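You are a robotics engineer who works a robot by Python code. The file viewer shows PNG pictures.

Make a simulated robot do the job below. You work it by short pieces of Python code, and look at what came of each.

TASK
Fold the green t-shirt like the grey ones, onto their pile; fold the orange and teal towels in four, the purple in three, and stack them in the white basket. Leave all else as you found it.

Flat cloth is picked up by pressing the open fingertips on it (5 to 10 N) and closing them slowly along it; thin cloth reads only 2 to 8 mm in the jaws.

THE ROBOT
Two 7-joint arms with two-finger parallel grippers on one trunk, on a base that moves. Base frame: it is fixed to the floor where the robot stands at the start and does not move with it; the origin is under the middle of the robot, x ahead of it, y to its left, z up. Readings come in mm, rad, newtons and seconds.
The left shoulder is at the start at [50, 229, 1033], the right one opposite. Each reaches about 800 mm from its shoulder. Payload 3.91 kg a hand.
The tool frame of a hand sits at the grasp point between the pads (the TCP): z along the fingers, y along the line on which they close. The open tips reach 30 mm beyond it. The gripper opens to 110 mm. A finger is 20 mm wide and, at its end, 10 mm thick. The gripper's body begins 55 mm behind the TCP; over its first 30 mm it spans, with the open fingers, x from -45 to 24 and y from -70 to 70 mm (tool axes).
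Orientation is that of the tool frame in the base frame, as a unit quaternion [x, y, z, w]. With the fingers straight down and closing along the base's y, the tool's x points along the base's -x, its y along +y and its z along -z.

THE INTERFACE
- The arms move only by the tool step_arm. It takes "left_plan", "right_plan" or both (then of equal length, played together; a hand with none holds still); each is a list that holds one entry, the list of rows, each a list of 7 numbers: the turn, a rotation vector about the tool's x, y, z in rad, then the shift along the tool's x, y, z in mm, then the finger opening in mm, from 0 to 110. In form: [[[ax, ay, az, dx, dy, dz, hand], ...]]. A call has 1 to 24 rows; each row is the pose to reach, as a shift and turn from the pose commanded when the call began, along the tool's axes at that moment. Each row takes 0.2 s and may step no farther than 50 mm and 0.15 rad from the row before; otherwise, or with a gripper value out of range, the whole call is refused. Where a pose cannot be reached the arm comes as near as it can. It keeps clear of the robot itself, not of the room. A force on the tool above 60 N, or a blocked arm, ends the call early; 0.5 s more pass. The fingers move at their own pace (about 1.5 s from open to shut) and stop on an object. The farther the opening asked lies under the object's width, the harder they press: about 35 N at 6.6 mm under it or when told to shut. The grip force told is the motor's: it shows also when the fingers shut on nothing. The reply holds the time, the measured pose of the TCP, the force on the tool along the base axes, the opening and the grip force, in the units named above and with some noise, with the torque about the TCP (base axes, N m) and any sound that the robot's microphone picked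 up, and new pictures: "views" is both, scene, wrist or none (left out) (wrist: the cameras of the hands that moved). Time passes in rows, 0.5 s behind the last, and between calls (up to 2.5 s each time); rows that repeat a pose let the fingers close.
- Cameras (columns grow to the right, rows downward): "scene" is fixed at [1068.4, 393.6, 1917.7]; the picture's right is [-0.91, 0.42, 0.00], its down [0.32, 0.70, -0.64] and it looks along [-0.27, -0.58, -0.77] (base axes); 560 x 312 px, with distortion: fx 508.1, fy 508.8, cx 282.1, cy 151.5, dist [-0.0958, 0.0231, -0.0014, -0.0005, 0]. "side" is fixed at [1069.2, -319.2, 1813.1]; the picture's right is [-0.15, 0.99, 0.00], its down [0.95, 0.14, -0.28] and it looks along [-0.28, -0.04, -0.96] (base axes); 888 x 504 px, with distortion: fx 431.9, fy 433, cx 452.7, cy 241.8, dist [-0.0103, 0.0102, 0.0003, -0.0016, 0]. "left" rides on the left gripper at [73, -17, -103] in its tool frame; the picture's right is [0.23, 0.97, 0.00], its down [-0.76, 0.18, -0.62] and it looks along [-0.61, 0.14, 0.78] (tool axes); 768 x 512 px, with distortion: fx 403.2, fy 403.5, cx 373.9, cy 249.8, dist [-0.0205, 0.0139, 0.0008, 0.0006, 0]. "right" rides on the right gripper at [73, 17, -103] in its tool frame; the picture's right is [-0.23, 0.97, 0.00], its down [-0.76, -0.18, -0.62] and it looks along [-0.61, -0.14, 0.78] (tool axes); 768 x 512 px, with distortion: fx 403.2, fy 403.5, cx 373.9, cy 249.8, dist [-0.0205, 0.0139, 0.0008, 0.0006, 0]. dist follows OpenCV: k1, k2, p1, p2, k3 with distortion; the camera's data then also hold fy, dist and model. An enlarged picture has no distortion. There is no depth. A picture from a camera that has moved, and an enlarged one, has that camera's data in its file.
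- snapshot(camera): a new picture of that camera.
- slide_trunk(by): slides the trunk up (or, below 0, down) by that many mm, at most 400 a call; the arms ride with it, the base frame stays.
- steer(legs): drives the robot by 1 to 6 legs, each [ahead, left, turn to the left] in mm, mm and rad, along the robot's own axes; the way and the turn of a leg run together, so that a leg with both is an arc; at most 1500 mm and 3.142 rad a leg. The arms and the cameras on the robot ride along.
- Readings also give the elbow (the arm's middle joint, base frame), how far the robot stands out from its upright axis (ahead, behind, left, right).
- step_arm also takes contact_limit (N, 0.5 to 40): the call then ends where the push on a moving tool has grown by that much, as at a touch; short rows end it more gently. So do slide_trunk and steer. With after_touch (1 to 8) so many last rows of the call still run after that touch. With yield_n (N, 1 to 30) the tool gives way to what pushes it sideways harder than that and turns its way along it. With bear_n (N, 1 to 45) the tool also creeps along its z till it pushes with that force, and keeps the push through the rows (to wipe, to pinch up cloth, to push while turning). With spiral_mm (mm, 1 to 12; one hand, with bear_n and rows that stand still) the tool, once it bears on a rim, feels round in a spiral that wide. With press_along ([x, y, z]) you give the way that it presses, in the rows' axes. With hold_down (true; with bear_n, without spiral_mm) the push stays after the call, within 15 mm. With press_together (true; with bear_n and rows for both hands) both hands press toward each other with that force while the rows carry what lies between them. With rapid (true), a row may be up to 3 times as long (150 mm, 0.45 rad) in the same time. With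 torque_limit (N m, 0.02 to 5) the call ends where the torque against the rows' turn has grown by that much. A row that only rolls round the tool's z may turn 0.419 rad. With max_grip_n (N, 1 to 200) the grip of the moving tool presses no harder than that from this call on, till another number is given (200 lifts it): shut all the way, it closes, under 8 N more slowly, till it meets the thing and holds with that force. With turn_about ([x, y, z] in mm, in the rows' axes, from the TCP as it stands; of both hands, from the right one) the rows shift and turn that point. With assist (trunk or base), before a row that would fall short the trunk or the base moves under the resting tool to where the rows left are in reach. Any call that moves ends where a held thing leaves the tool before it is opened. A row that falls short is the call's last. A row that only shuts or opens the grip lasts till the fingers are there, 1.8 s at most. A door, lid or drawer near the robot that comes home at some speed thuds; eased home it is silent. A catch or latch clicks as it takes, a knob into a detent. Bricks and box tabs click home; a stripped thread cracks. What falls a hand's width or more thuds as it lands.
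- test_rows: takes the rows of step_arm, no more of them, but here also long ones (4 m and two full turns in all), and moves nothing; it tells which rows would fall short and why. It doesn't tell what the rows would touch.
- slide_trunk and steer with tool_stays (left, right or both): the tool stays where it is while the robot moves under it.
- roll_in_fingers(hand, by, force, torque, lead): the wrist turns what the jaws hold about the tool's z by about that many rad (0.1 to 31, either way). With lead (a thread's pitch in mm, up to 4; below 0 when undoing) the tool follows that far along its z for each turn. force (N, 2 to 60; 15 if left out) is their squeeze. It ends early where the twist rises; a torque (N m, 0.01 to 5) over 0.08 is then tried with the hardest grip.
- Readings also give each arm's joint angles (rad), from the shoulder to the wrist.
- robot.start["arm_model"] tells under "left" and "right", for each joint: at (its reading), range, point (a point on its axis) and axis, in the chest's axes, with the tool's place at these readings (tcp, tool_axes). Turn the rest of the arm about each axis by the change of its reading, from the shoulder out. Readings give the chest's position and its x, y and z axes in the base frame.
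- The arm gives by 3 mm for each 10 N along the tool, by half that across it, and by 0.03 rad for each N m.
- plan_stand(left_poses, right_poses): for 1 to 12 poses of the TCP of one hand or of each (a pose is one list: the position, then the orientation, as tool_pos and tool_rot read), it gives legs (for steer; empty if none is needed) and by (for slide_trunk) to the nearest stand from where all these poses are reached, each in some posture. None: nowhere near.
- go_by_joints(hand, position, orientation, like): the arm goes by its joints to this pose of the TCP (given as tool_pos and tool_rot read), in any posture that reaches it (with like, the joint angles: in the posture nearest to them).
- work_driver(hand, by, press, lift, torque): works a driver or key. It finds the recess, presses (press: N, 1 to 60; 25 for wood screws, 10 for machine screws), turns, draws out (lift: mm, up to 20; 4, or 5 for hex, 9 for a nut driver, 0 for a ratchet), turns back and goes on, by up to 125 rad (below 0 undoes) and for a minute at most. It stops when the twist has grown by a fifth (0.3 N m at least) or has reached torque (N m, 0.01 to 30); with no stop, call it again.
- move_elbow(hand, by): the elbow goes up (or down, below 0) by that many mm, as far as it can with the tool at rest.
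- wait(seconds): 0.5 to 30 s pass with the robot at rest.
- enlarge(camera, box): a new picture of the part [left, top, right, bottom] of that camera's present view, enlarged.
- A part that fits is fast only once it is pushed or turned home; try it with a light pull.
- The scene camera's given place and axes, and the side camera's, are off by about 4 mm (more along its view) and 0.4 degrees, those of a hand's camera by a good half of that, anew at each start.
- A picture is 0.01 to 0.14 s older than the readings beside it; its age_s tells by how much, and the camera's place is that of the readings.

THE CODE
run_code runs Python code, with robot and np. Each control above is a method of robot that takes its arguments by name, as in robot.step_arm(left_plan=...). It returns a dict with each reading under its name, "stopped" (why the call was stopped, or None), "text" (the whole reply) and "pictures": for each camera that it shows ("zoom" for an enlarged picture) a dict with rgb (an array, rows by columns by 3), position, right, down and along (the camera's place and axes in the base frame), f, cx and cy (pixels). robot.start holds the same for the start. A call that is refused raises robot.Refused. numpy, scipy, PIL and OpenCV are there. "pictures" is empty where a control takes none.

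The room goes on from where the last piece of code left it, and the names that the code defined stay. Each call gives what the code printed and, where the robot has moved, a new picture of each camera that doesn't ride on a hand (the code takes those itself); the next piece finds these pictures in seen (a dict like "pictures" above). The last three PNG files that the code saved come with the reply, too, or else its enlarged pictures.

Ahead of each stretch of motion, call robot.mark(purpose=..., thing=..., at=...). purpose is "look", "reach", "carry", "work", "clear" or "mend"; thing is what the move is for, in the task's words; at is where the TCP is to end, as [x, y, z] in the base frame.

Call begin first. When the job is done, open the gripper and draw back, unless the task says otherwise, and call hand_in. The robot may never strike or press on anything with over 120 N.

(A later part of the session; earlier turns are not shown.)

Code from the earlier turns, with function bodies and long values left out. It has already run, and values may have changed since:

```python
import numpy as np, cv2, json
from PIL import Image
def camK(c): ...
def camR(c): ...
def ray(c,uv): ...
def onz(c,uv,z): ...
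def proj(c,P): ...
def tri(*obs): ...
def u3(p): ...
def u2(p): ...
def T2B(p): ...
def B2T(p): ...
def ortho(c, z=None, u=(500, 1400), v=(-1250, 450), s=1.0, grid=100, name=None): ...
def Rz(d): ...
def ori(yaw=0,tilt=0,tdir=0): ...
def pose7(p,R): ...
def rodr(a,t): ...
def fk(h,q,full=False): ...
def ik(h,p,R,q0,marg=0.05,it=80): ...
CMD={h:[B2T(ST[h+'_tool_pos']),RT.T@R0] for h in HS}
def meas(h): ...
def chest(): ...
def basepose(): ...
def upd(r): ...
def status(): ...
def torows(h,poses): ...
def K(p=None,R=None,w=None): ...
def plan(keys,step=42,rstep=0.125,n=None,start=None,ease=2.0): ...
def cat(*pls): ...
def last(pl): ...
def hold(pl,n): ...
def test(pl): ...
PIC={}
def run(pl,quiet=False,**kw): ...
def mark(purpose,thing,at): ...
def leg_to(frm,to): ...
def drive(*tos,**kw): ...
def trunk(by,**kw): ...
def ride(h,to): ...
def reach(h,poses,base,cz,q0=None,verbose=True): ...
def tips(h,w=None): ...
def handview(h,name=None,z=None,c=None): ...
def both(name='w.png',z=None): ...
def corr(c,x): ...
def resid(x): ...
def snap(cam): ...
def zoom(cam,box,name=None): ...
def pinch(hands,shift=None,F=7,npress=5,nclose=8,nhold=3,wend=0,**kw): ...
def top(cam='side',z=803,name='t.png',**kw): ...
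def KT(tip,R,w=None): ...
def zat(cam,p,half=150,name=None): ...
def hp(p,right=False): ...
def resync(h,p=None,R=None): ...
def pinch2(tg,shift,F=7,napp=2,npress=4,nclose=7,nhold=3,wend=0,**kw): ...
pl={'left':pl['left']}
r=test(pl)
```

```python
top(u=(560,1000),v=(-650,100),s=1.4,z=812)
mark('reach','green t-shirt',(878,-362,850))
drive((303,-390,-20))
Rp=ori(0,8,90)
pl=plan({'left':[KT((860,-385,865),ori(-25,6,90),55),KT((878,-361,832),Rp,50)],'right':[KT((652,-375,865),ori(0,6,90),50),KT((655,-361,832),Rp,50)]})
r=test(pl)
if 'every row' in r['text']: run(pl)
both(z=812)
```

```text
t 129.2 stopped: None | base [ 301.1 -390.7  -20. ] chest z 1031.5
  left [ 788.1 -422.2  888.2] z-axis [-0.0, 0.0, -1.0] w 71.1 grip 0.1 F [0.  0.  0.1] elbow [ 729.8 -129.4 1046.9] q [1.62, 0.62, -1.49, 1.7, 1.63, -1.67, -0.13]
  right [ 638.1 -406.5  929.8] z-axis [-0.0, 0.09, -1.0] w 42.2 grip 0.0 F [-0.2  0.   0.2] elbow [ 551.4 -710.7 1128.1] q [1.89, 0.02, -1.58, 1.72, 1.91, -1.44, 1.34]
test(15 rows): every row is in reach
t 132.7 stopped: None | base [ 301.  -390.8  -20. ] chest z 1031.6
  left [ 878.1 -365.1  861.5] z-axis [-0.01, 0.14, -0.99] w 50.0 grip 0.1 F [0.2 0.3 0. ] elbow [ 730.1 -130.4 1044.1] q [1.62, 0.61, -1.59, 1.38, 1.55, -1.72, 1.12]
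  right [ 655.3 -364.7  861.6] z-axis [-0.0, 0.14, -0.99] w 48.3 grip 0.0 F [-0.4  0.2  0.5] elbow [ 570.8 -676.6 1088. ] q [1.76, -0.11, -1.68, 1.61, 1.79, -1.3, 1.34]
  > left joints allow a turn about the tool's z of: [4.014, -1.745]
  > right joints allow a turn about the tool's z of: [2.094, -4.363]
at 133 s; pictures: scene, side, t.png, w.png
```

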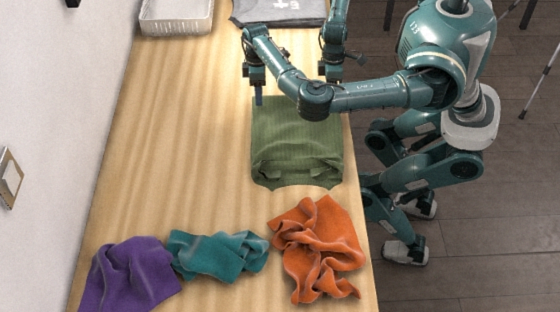

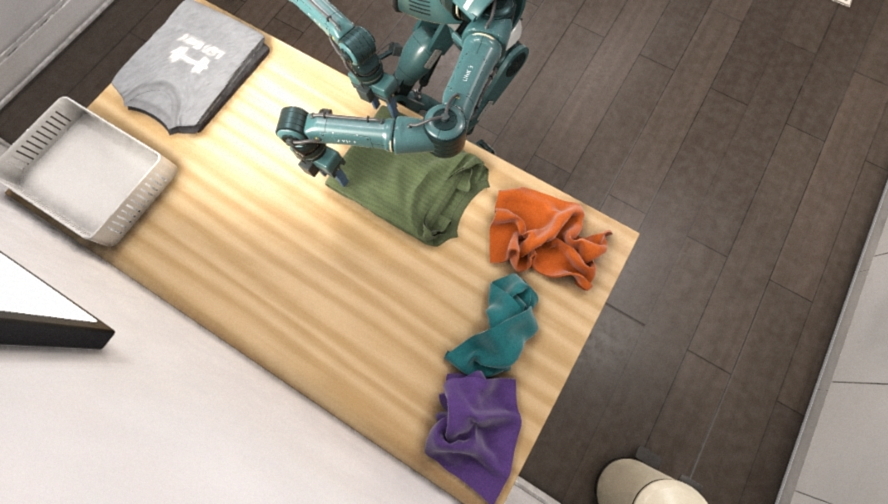

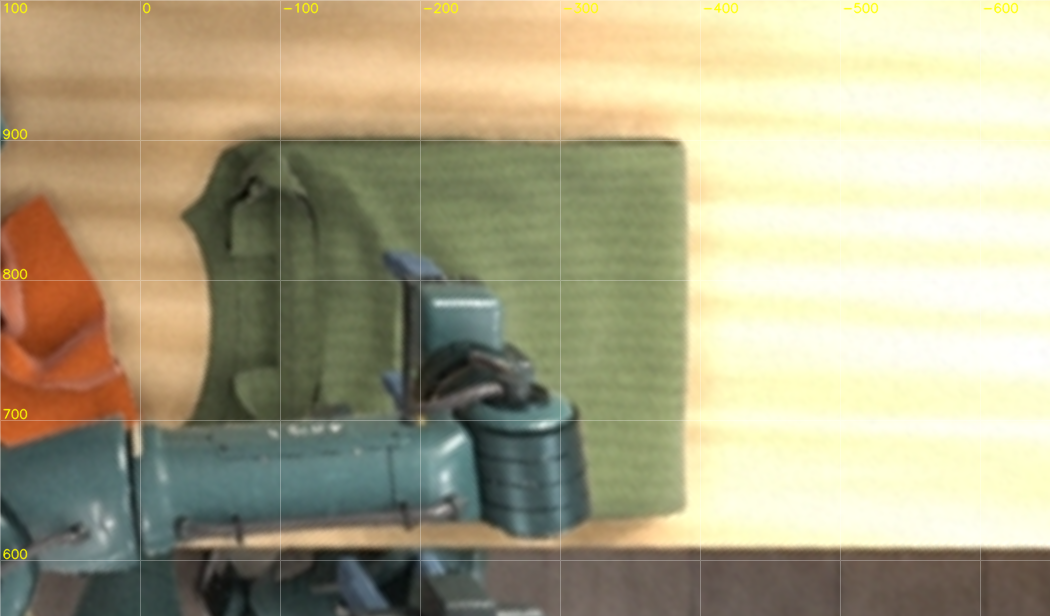

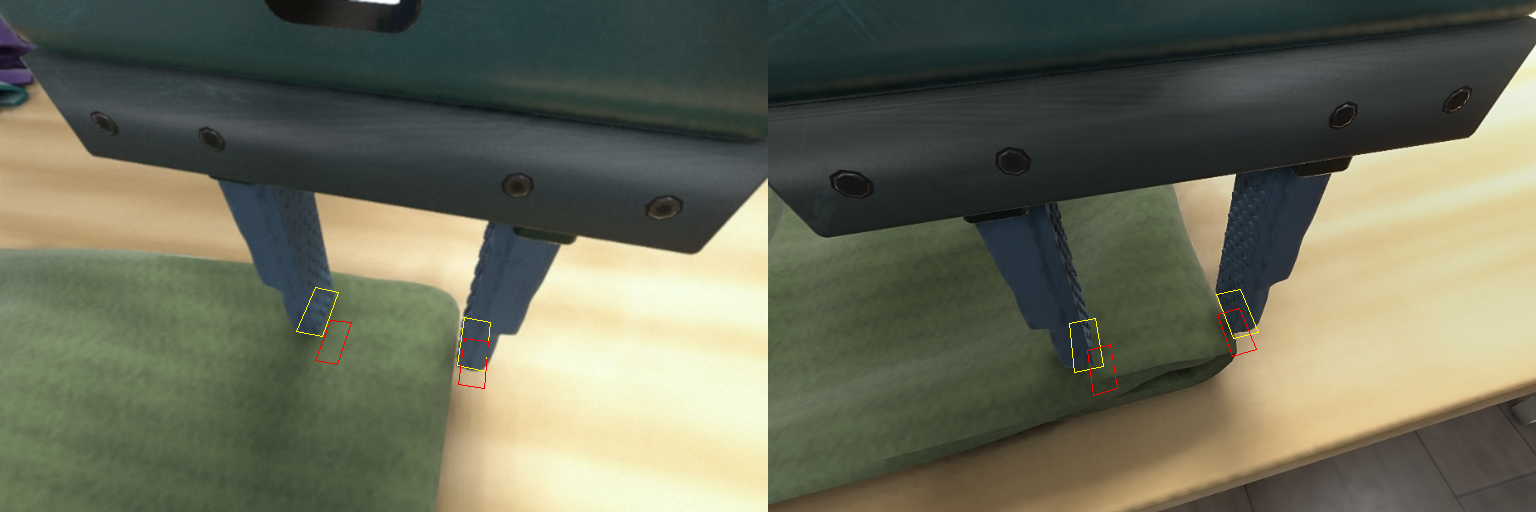

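```python
sh=20*Rp[:,1]
r=pinch2({'left':((877,-361,816),Rp,50),'right':((659,-363,816),Rp,50)},{'left':sh,'right':sh},F=8,napp=3,npress=6,nclose=8,nhold=4)
both(z=806)
```

```text
t 137.1 stopped: None | base [ 299.9 -391.1  -20. ] chest z 1031.6
  left [ 876.  -345.5  842.8] z-axis [-0.0, 0.14, -0.99] w 8.2 grip 35.1 F [-1.6 -0.3  8.8] elbow [ 726.5 -111.2 1033.9] q [1.58, 0.68, -1.59, 1.44, 1.52, -1.68, 1.11]
  right [ 658.3 -346.1  837.5] z-axis [0.01, 0.14, -0.99] w 11.7 grip 33.5 F [-0.3 -0.7  7.8] elbow [ 575.5 -658.5 1071. ] q [1.71, -0.17, -1.71, 1.56, 1.74, -1.26, 1.36]
  > left joints allow a turn about the tool's z of: [4.014, -1.92]
  > right joints allow a turn about the tool's z of: [1.92, -4.363]
at 137 s; pictures: scene, side, w.png
```

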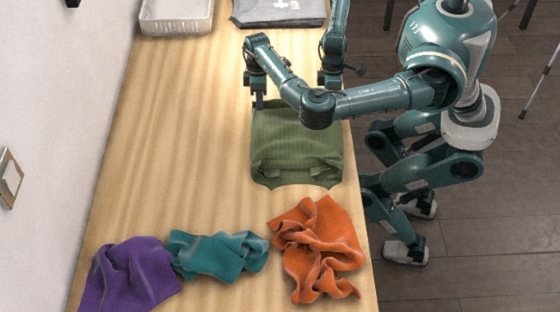

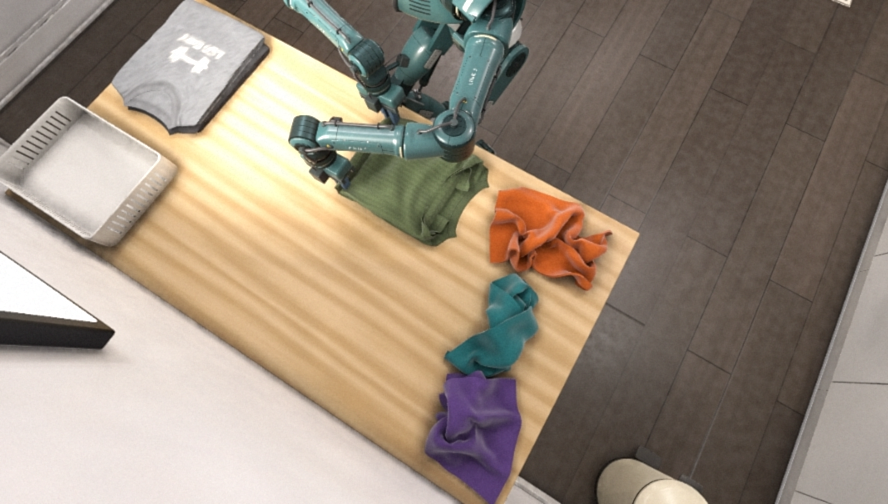

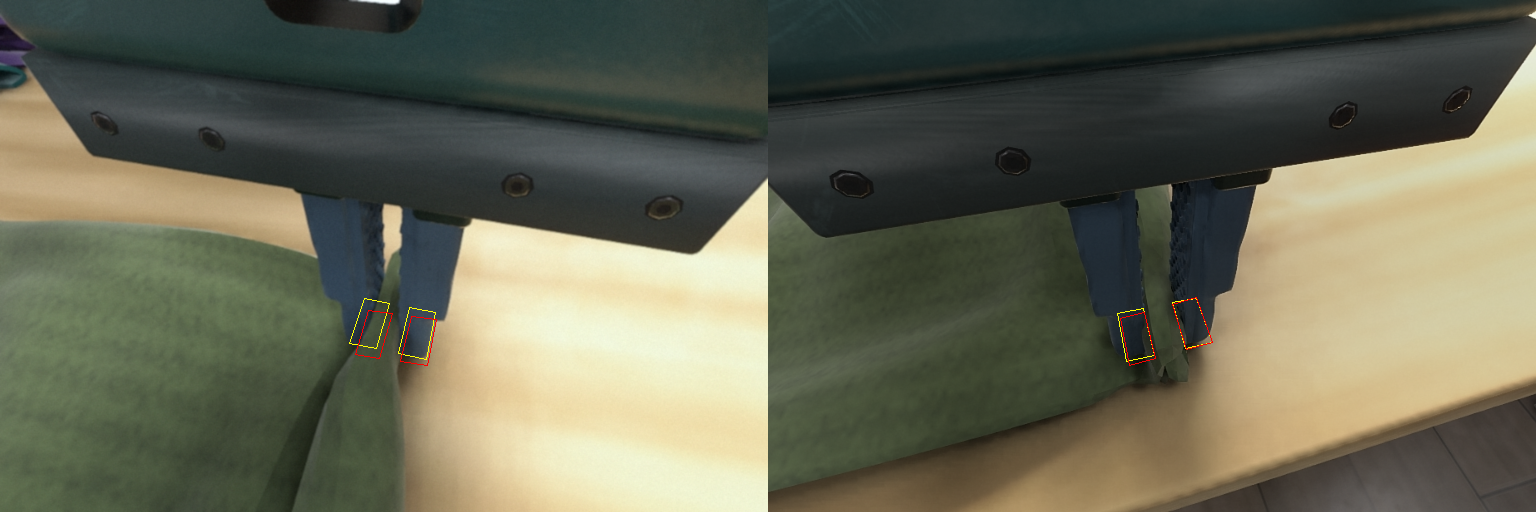

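```python
mark('carry','green t-shirt',(640,-794,878))
trunk(200)
b=basepose(); cen0=(CMD['left'][0]+CMD['right'][0])/2; hw=np.linalg.norm((CMD['left'][0]-CMD['right'][0])[:2])/2; print(hw)
cen1=np.r_[b[:2],0]+Rz(b[2])@np.array([470,0,0])
def pair(c,yaw,z,tilt=0,hw=None):
    R=ori(yaw,tilt,yaw-90); d=Rz(yaw)@np.array([1.,0,0])
    return KT(np.r_[c[:2],z]+hw*d,R),KT(np.r_[c[:2],z]-hw*d,R)
ks=[pair(cen0+np.array([0,-10,0]),0,1120,0,hw),pair(0.6*cen0+0.4*cen1,18,1195,5,hw),pair(cen1,b[2]+90,1200,12,hw)]
pl=plan({'left':[k[0] for k in ks],'right':[k[1] for k in ks]},step=36,rstep=0.11)
r=test(pl)
print([round(np.linalg.norm(a[0]-c[0])) for a,c in zip(pl['left'],pl['right'])])
```

```text
t 140.6 stopped: None | base [ 301.2 -390.7  -20. ] chest z 1232.1
  left [ 876.6 -343.8 1037.3] z-axis [-0.01, 0.14, -0.99] w 7.8 grip 34.4 F [-0.4  0.  -0.5] elbow [ 726.2 -110.4 1232. ] q [1.57, 0.68, -1.59, 1.44, 1.52, -1.68, 1.11]
  right [ 659.4 -345.  1033.2] z-axis [0.0, 0.14, -0.99] w 11.6 grip 33.3 F [-0.   0.1 -0.2] elbow [ 576.7 -656.9 1268.1] q [1.7, -0.18, -1.72, 1.55, 1.73, -1.27, 1.35]
108.61717175474607
test(18 rows): every row is in reach
[217, 217, 217, 217, 217, 216, 216, 217, 217, 216, 214, 213, 211, 211, 211, 213, 216, 217]
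at 141 s; pictures: scene, side
```

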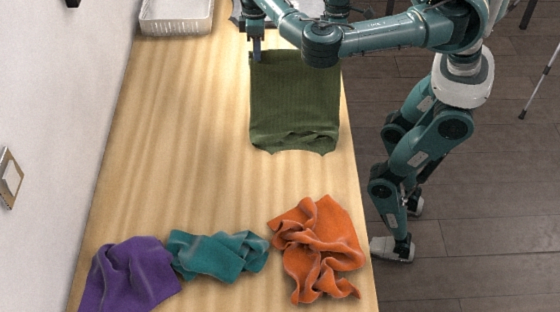

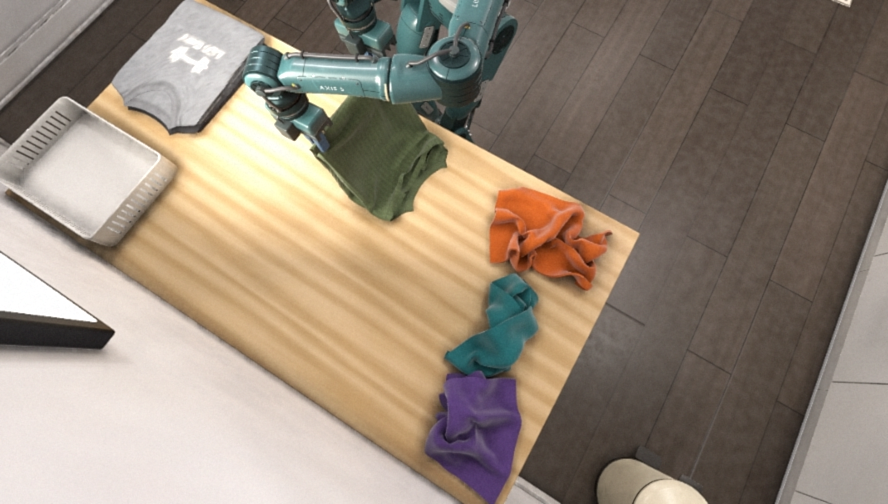

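```python
run(pl)
z3=zat('scene',(740,-550,950),330,'a.png');both(z=803)
```

```text
t 145.3 stopped: None | base [ 301.  -390.6  -20. ] chest z 1231.0
  left [ 774.8 -447.2 1230.6] z-axis [0.2, -0.07, -0.98] w 7.5 grip 32.8 F [-0.1 -0.4 -0.9] elbow [ 717.3 -146.8 1329.9] q [1.93, 0.54, -1.44, 1.69, 1.72, -1.76, 2.74]
  right [ 698.8 -652.2 1229.4] z-axis [0.2, -0.07, -0.98] w 10.5 grip 29.8 F [-0.3  0.5 -0.4] elbow [ 461.  -847.  1330.8] q [1.93, 0.55, -1.44, 1.7, 1.73, -1.76, -0.39]
  > left joints allow a turn about the tool's z of: [5.76, -0.175]
  > right joints allow a turn about the tool's z of: [3.491, -2.618]
at 146 s; pictures: scene, side, a.png, w.png
```

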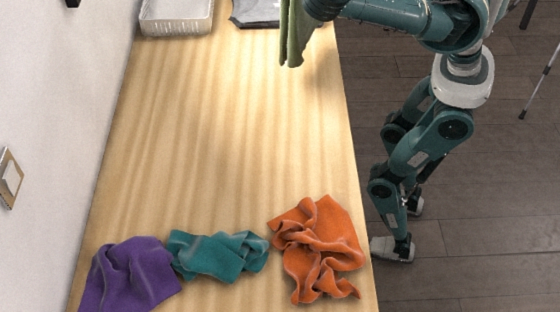

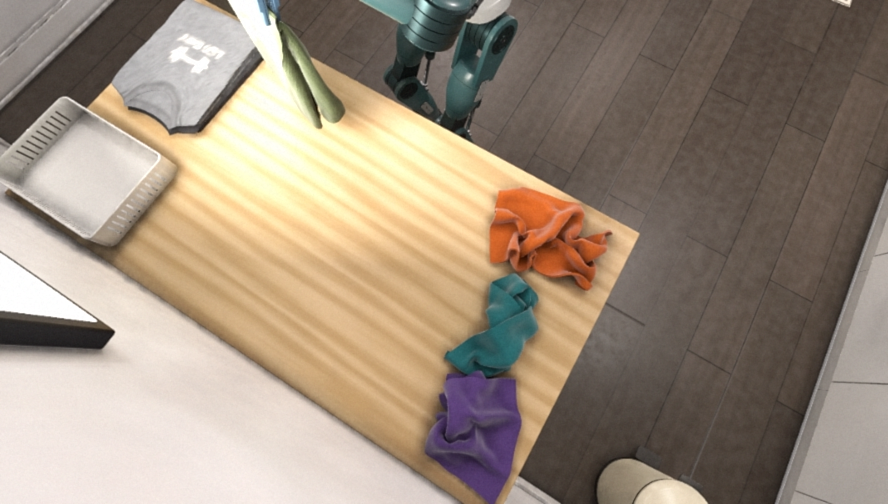

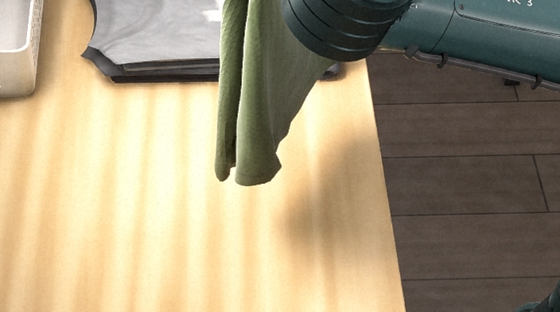

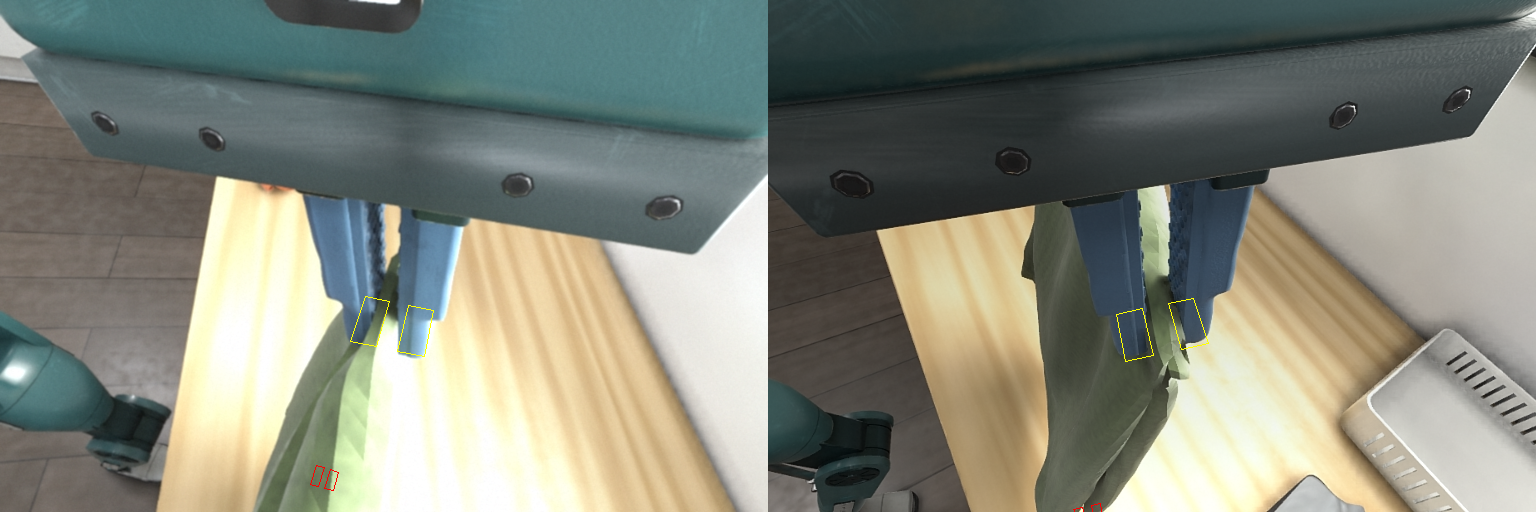

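```python
P,e=tri((z3,(222,181)),(snap('side'),(319,127)));print('lowest shoulder corner',B2T(P),e)
drive((250,-903,0))
def lay(c,z,tilt,yl=80):
    return KT((c[0],c[1]+hw,z),ori(yl,tilt,0)),KT((c[0],c[1]-hw,z),ori(90,tilt,0))
ks=[lay((900,-903),1195,28),lay((1003,-903),1185,34)]
pl=plan({'left':[k[0] for k in ks],'right':[k[1] for k in ks]},step=30)
r=test(pl)
ks=[lay((960,-903),1135,32),lay((815,-903),1005,30,76),lay((662,-903),856,30,72)]
pl2=plan({'left':[k[0] for k in ks],'right':[k[1] for k in ks]},step=26,start=last(pl))
r=test(cat(pl,pl2))
```

```text
lowest shoulder corner [ 807.1 -438.7  897.9] [2.7, 2.7]
t 151.5 stopped: None | base [ 255.7 -893.5    0.8] chest z 1231.1
  left [ 719.2 -778.7 1230.3] z-axis [0.21, 0.0, -0.98] w 7.3 grip 32.2 F [ 0.2 -0.4 -1.1] elbow [ 557.9 -518.3 1330.2] q [1.93, 0.54, -1.44, 1.69, 1.72, -1.76, 2.74]
  right [ 720.3 -996.5 1229.9] z-axis [0.21, 0.0, -0.98] w 10.5 grip 29.9 F [-0.4  0.2 -0.5] elbow [  567.6 -1261.9  1330.9] q [1.93, 0.55, -1.44, 1.7, 1.73, -1.76, -0.39]
test(11 rows): every row is in reach
test(32 rows): every row is in reach
at 152 s; pictures: scene, side
```

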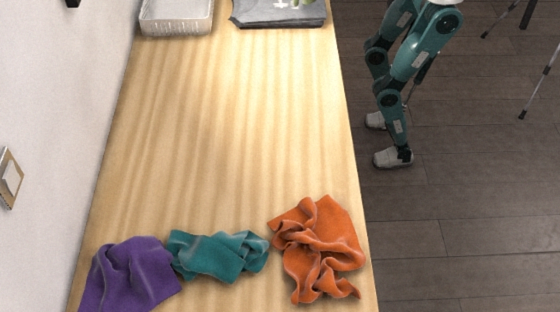

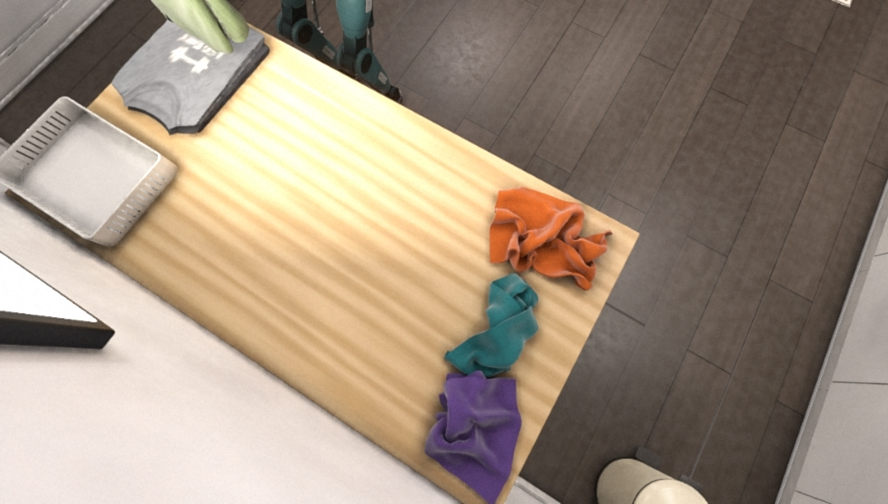

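```python
run(pl,quiet=True)
z1=zat('side',(960,-900,880),300,'a.png')
ks=[lay((968,-903),1145,32),lay((830,-903),1015,30,76),lay((690,-903),872,30,72)]
pl2=plan({'left':[k[0] for k in ks],'right':[k[1] for k in ks]},step=24)
run(pl2)
z1=zat('side',(830,-900,850),300,'b.png');both(z=840)
```

```text
t 160.1 stopped: None | base [ 255.6 -893.5    0.8] chest z 1231.0
  left [ 674.7 -794.2  897.9] z-axis [0.5, -0.0, -0.87] w 7.1 grip 32.5 F [ 0.6 -0.6 -0.5] elbow [ 537.5 -499.8 1110.9] q [1.11, 0.61, -1.66, 2.06, 0.54, -1.41, 2.82]
  right [  675.5 -1011.3   897.6] z-axis [0.5, -0.0, -0.87] w 10.2 grip 28.1 F [0.2 0.1 0.2] elbow [  557.1 -1294.3  1160.1] q [1.31, 0.66, -1.9, 2.1, 0.58, -1.3, 0.15]
  > left joints allow a turn about the tool's z of: [6.283, -1.222]
  > right joints allow a turn about the tool's z of: [4.189, -3.665]
at 160 s; pictures: scene, side, a.png, b.png, w.png
```

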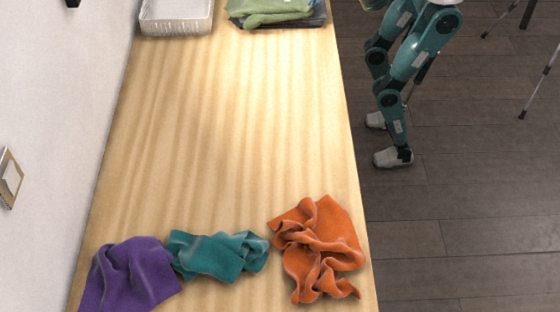

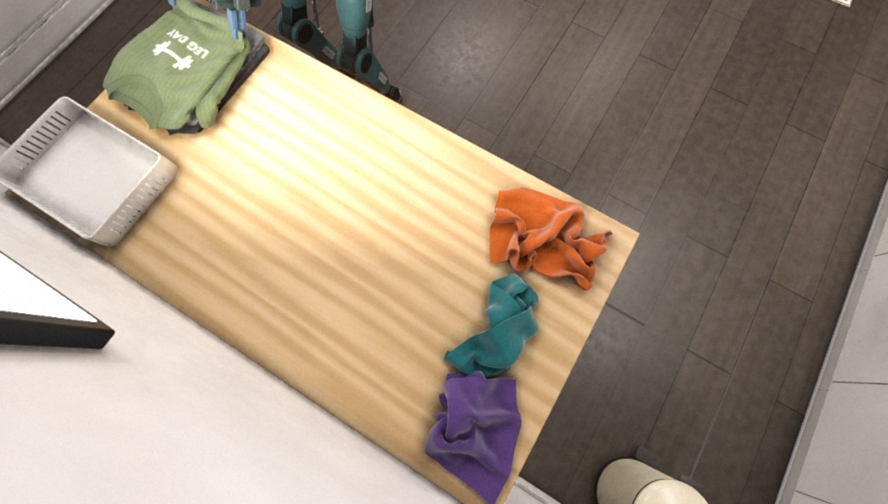

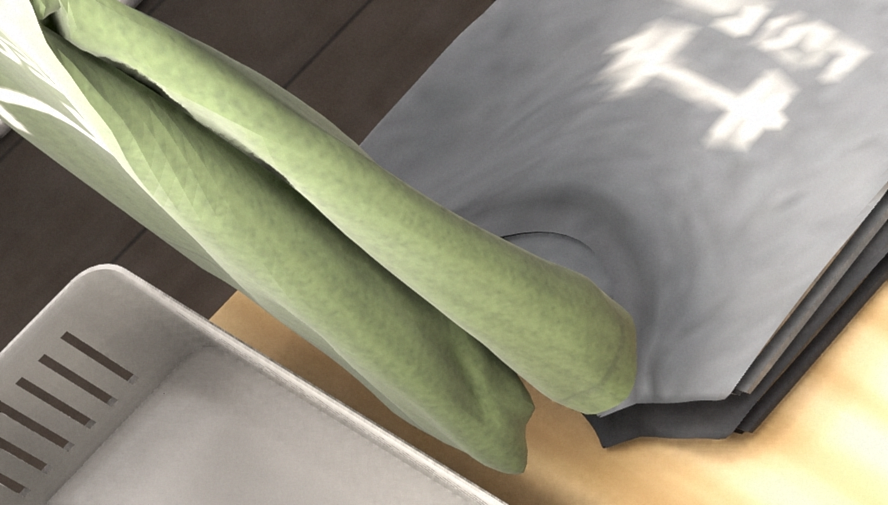

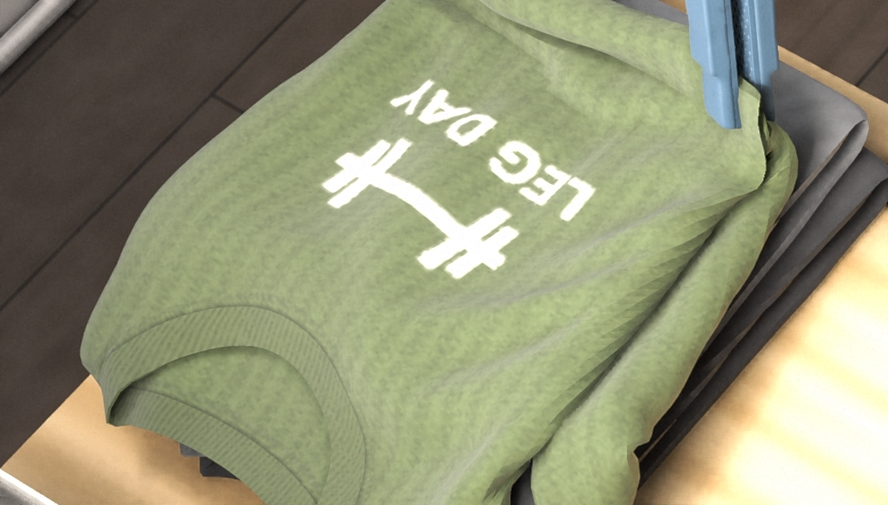

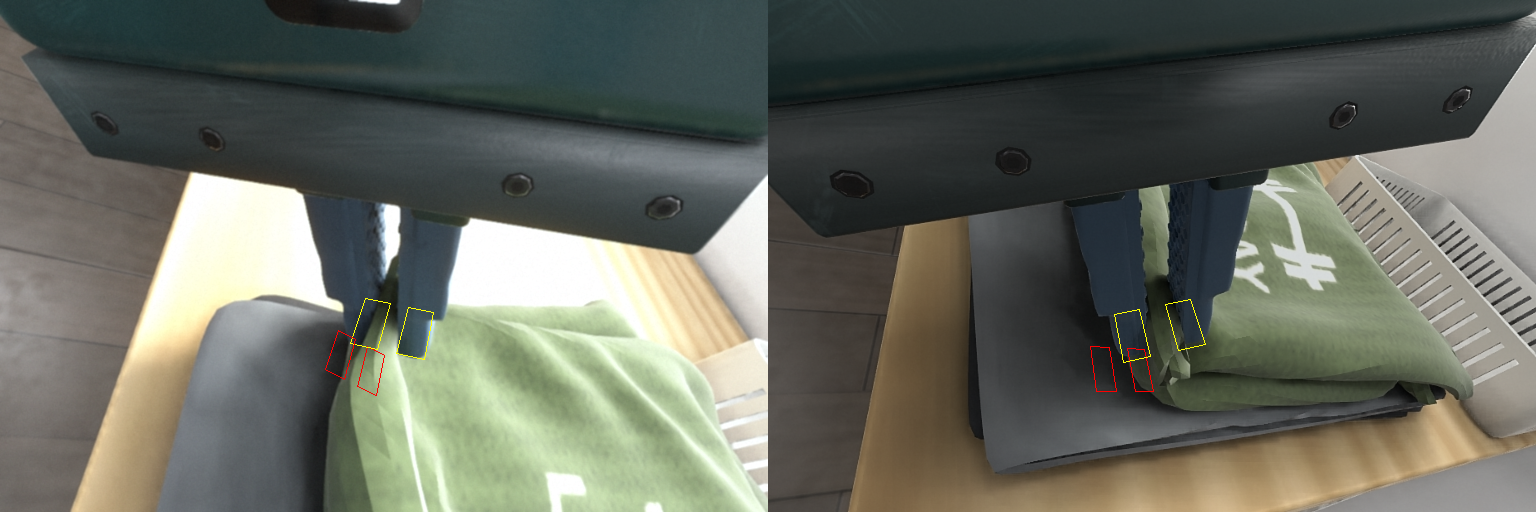

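```python
z1=zoom('side',[70,0,300,150],'b.png');ortho(z1,z=845,u=(580,1080),v=(-1130,-680),s=1.8,grid=50,name='t.png');z3=zoom('scene',[215,0,340,50]);Image.fromarray(z3['rgb']).resize((1120,624),Image.LANCZOS).save('a.png')
```

```text
at 160 s; pictures: b.png, t.png, a.png
```

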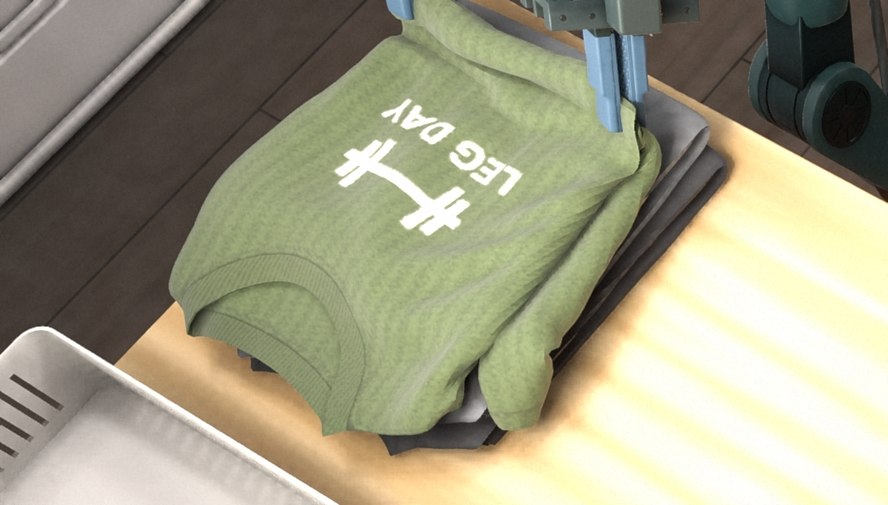

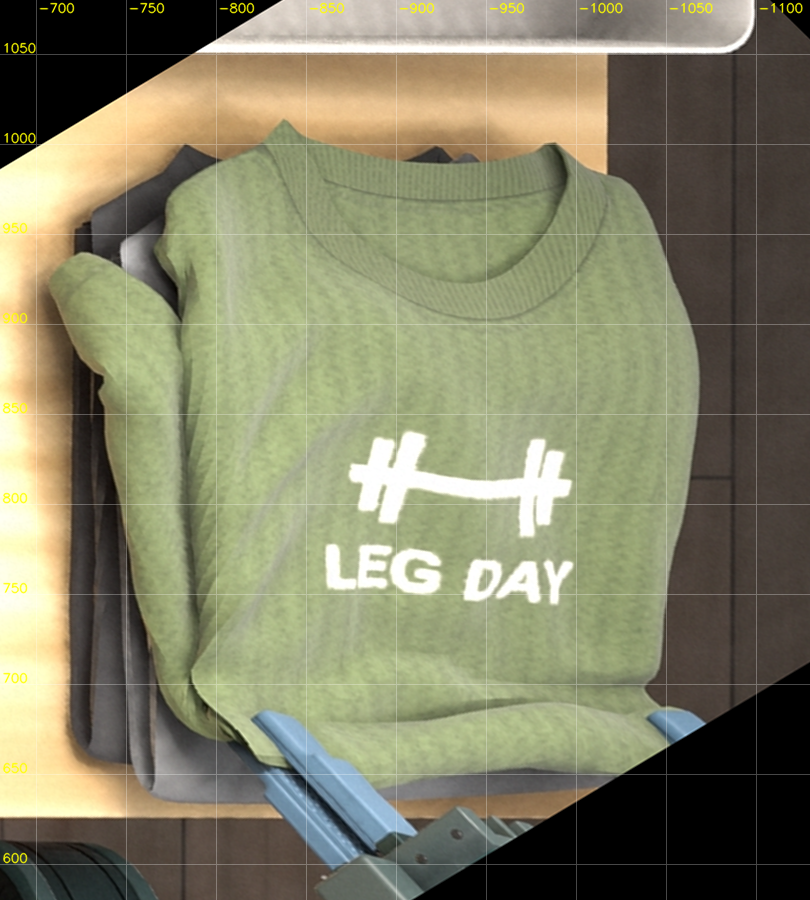

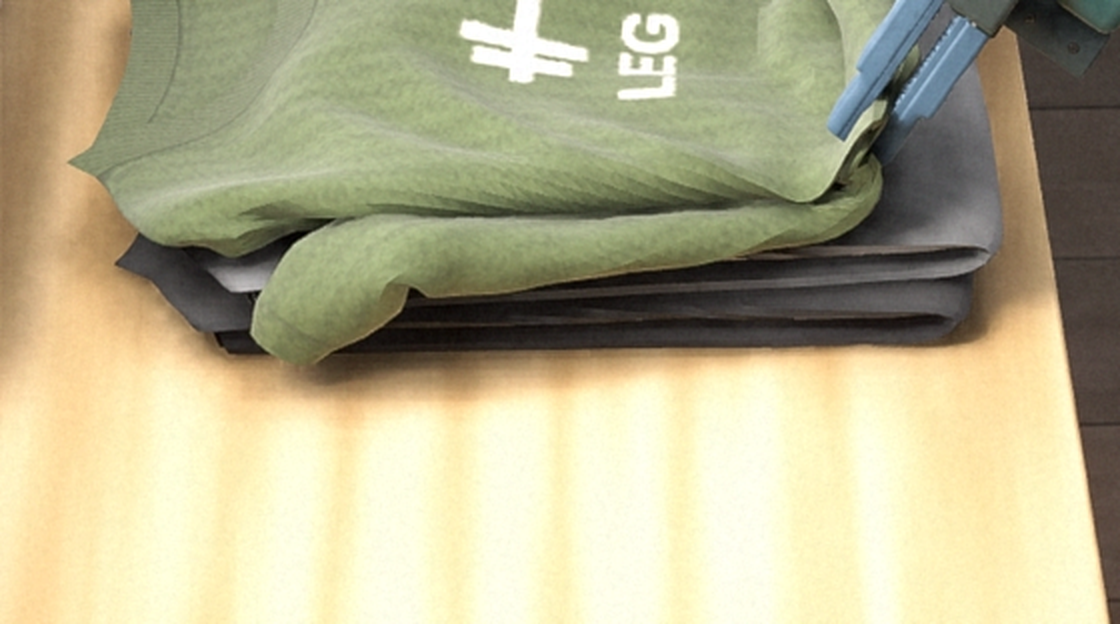

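```python
ks=[lay((668,-899),858,28,76),lay((660,-897),850,24,78)]
pl=plan({'left':[k[0] for k in ks],'right':[k[1] for k in ks]},step=12)
ks=[(KT((652,-897+hw,852),ori(78,20),34),KT((652,-897-hw,852),ori(90,20),34)),(KT((615,-897+hw,853),ori(78,10),38),KT((615,-897-hw,853),ori(90,10),38)),(KT((620,-740,925),ori(55,10),38),KT((640,-1000,925),ori(80,10),38))]
pl=cat(pl,plan({'left':[k[0] for k in ks],'right':[k[1] for k in ks]},step=24,start=last(pl),ease=1))
r=test(pl)
if 'every row' in r['text']: run(pl)
def pile():
    z1=zoom('side',[70,0,300,150],'b.png');ortho(z1,z=845,u=(580,1080),v=(-1130,-680),s=1.8,grid=50,name='t.png');z3=zoom('scene',[215,0,340,50]);Image.fromarray(z3['rgb']).resize((1120,624),Image.LANCZOS).save('a.png');return z1,z3
z1,z3=pile()
```

```text
test(14 rows): every row is in reach
t 163.4 stopped: None | base [ 255.6 -893.5    0.8] chest z 1231.1
  left [ 614.  -739.3  955. ] z-axis [0.17, -0.0, -0.99] w 36.7 grip 0.0 F [ 0.1  0.1 -0.4] elbow [ 500.2 -449.4 1124. ] q [1.06, 0.81, -1.35, 2.24, 1.03, -1.62, 2.31]
  right [ 635.3 -999.5  955. ] z-axis [0.17, -0.0, -0.98] w 37.1 grip 0.0 F [-0.4 -0.1  0.2] elbow [  564.4 -1293.4  1190.1] q [1.42, 0.66, -1.73, 2.13, 1.16, -1.42, 0.14]
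  > left joints allow a turn about the tool's z of: [5.585, -1.047]
  > right joints allow a turn about the tool's z of: [3.316, -3.316]
at 163 s; pictures: scene, side, b.png, t.png, a.png
```

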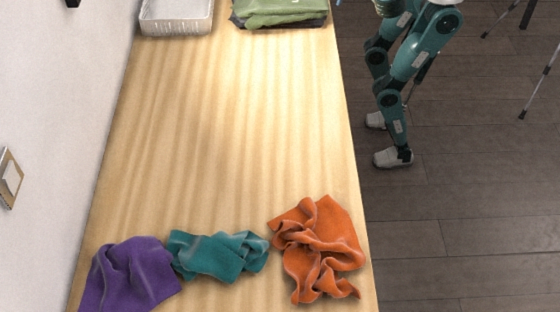

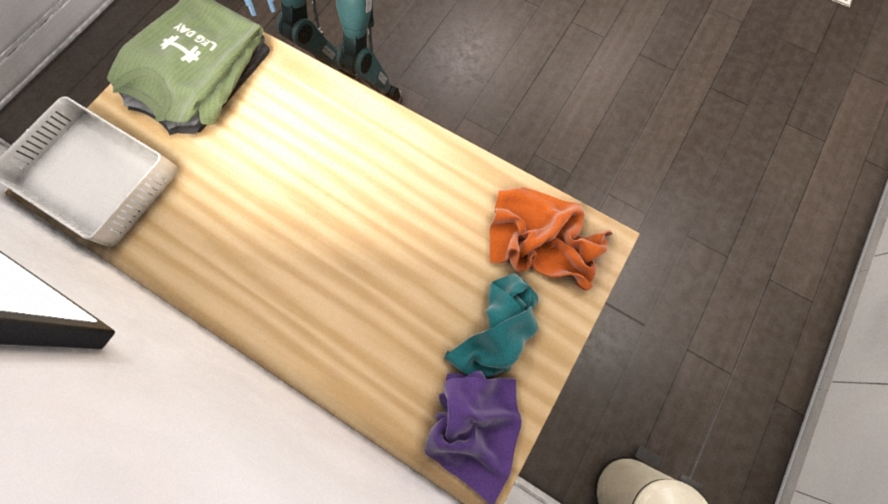

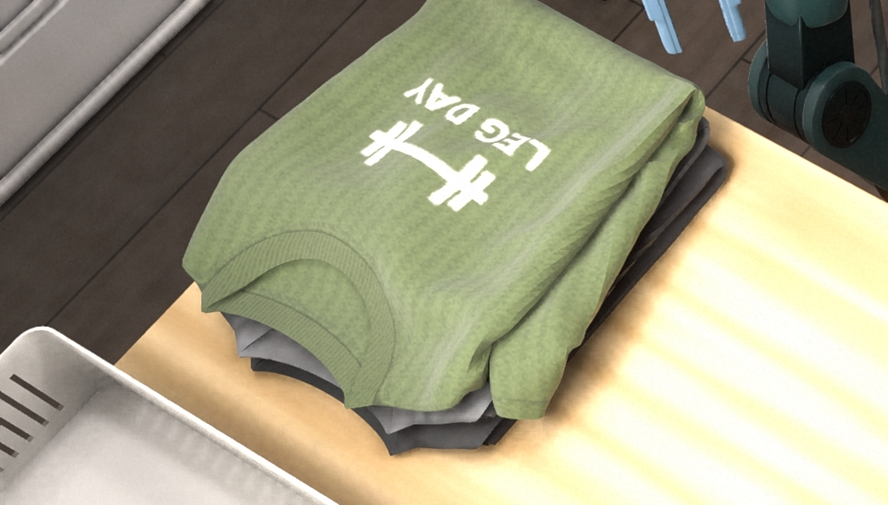

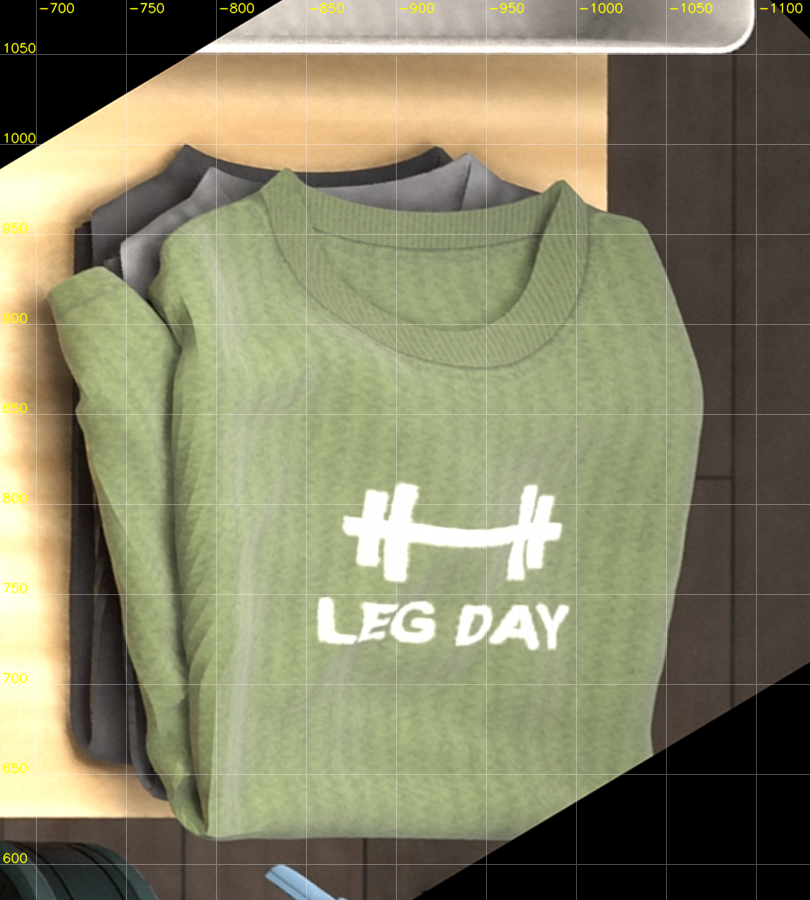

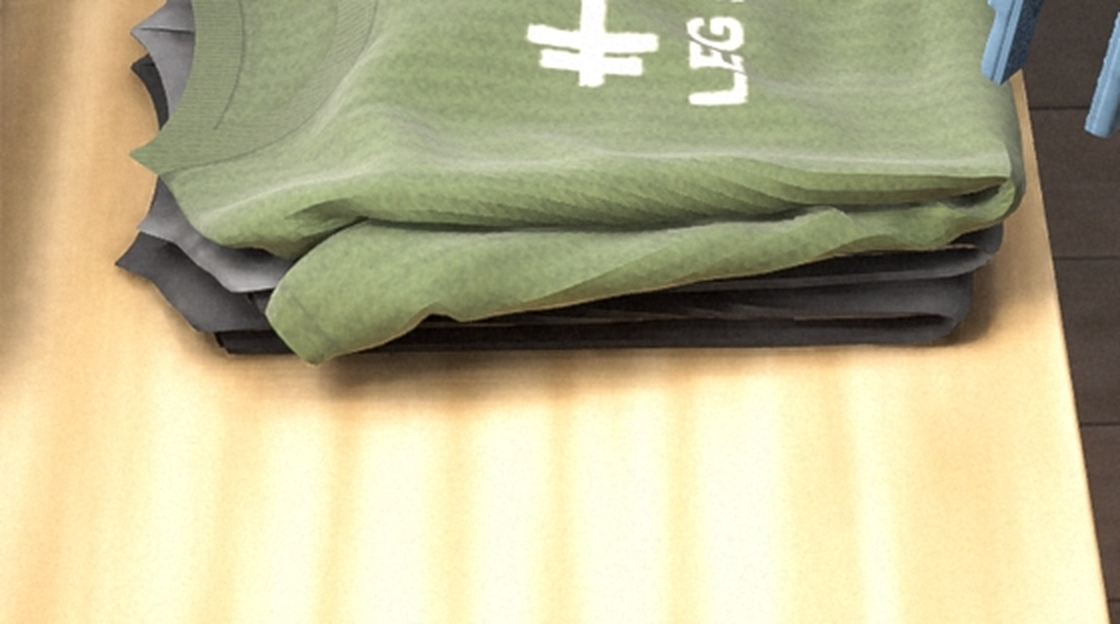

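```python
for nm,a,b in [('collar tip L',(131,153),(346,406)),('shoulder L',(225,246),(447,410)),('tube tip',(316,364),(543,418)),('tube in',(267,315),(497,414)),('meet',(362,221),(492,346)),('fold top L',(1008,177),(696,91)),('L print',(692,102),(531,172)),('bar',(600,84),(455,210)),('grey tip',(140,232),(389,431))]:
    P,e=tri((z3,(a[0]/2,a[1]/2)),(z1,b));print(nm,B2T(P),e)
for z in (835,850,865): print(z,B2T(onz(z1,np.array([(204,310),(183,263),(238,155),(425,5)]),z)))
both(z=845)
```

```text
collar tip L [ 984.6 -848.8  835.6] [0.3, 0.3]
shoulder L [ 945.6 -783.7  833.2] [1.4, 1.4]
tube tip [ 909.  -734.5  810.9] [0.9, 0.9]
tube in [ 927.5 -760.3  817.8] [0.7, 0.7]
meet [ 888.7 -774.6  850.4] [0.9, 0.9]
fold top L [ 628.8 -773.1  865.8] [0.3, 0.3]
L print [ 752.1 -847.3  854.7] [0.3, 0.3]
bar [ 790.9 -931.2  805.5] [5.0, 5.0]
grey tip [ 981.6 -827.6  812.2] [0.9, 0.9]
835 [[  977.  -1003.2   835. ]
 [  953.5 -1047.8   835. ]
 [  854.5 -1081.8   835. ]
 [  660.8 -1052.    835. ]]
850 [[  979.   -986.    850. ]
 [  955.9 -1029.9   850. ]
 [  858.4 -1063.4   850. ]
 [  667.7 -1034.1   850. ]]
865 [[  981.1  -968.7   865. ]
 [  958.3 -1012.    865. ]
 [  862.4 -1045.    865. ]
 [  674.6 -1016.1   865. ]]
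at 163 s; pictures: w.png
```

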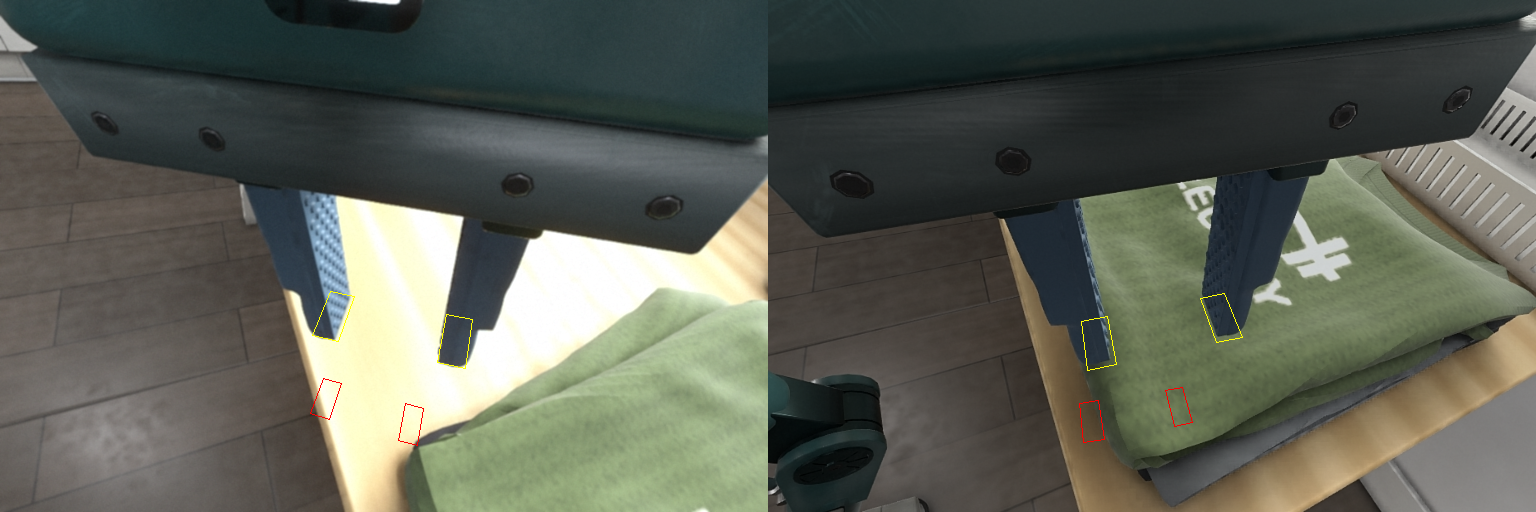

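```python
mark('mend','green t-shirt',(936,-795,863))
drive((390,-770,0))
pl=plan({'left':[KT((850,-630,905),ori(10,25,-90),10),KT((885,-640,870),ori(0,35,-90),0)],'right':[KT((900,-815,905),ori(20),44),KT((936,-795,872),ori(0),44)]})
r=test(pl)
if 'every row' in r['text']: run(pl)
both(z=835)
```

```text
t 165.3 stopped: None | base [ 388.7 -768.9   -0. ] chest z 1231.1
  left [ 749.2 -619.5  955.3] z-axis [0.17, -0.0, -0.98] w 36.7 grip 0.0 F [ 0.  -0.1 -0.1] elbow [ 640.5 -328.1 1123. ] q [1.06, 0.81, -1.35, 2.24, 1.03, -1.62, 2.31]
  right [ 766.6 -879.9  955. ] z-axis [0.18, -0.0, -0.98] w 37.1 grip 0.0 F [-0.1 -0.2  0. ] elbow [  693.  -1172.8  1190. ] q [1.42, 0.66, -1.73, 2.13, 1.16, -1.42, 0.14]
test(14 rows): every row is in reach
t 168.6 stopped: None | base [ 389.8 -767.9   -0. ] chest z 1230.9
  left [ 886.  -622.8  894. ] z-axis [-0.0, -0.58, -0.82] w 0.0 grip 27.6 F [-0.2 -0.3 -0.1] elbow [ 640.3 -346.8 1092. ] q [0.93, 0.73, -1.18, 1.45, 1.66, -1.12, 0.5]
  right [ 937.1 -794.7  901.8] z-axis [0.0, -0.0, -1.0] w 43.2 grip 0.1 F [-0.4 -0.3  0.5] elbow [  737.8 -1012.3  1144. ] q [1.28, 0.12, -1.54, 1.0, 1.33, -1.42, 0.9]
  > left joints allow a turn about the tool's z of: [3.491, -2.443]
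  > right joints allow a turn about the tool's z of: [2.094, -3.84]
at 169 s; pictures: scene, side, w.png
```

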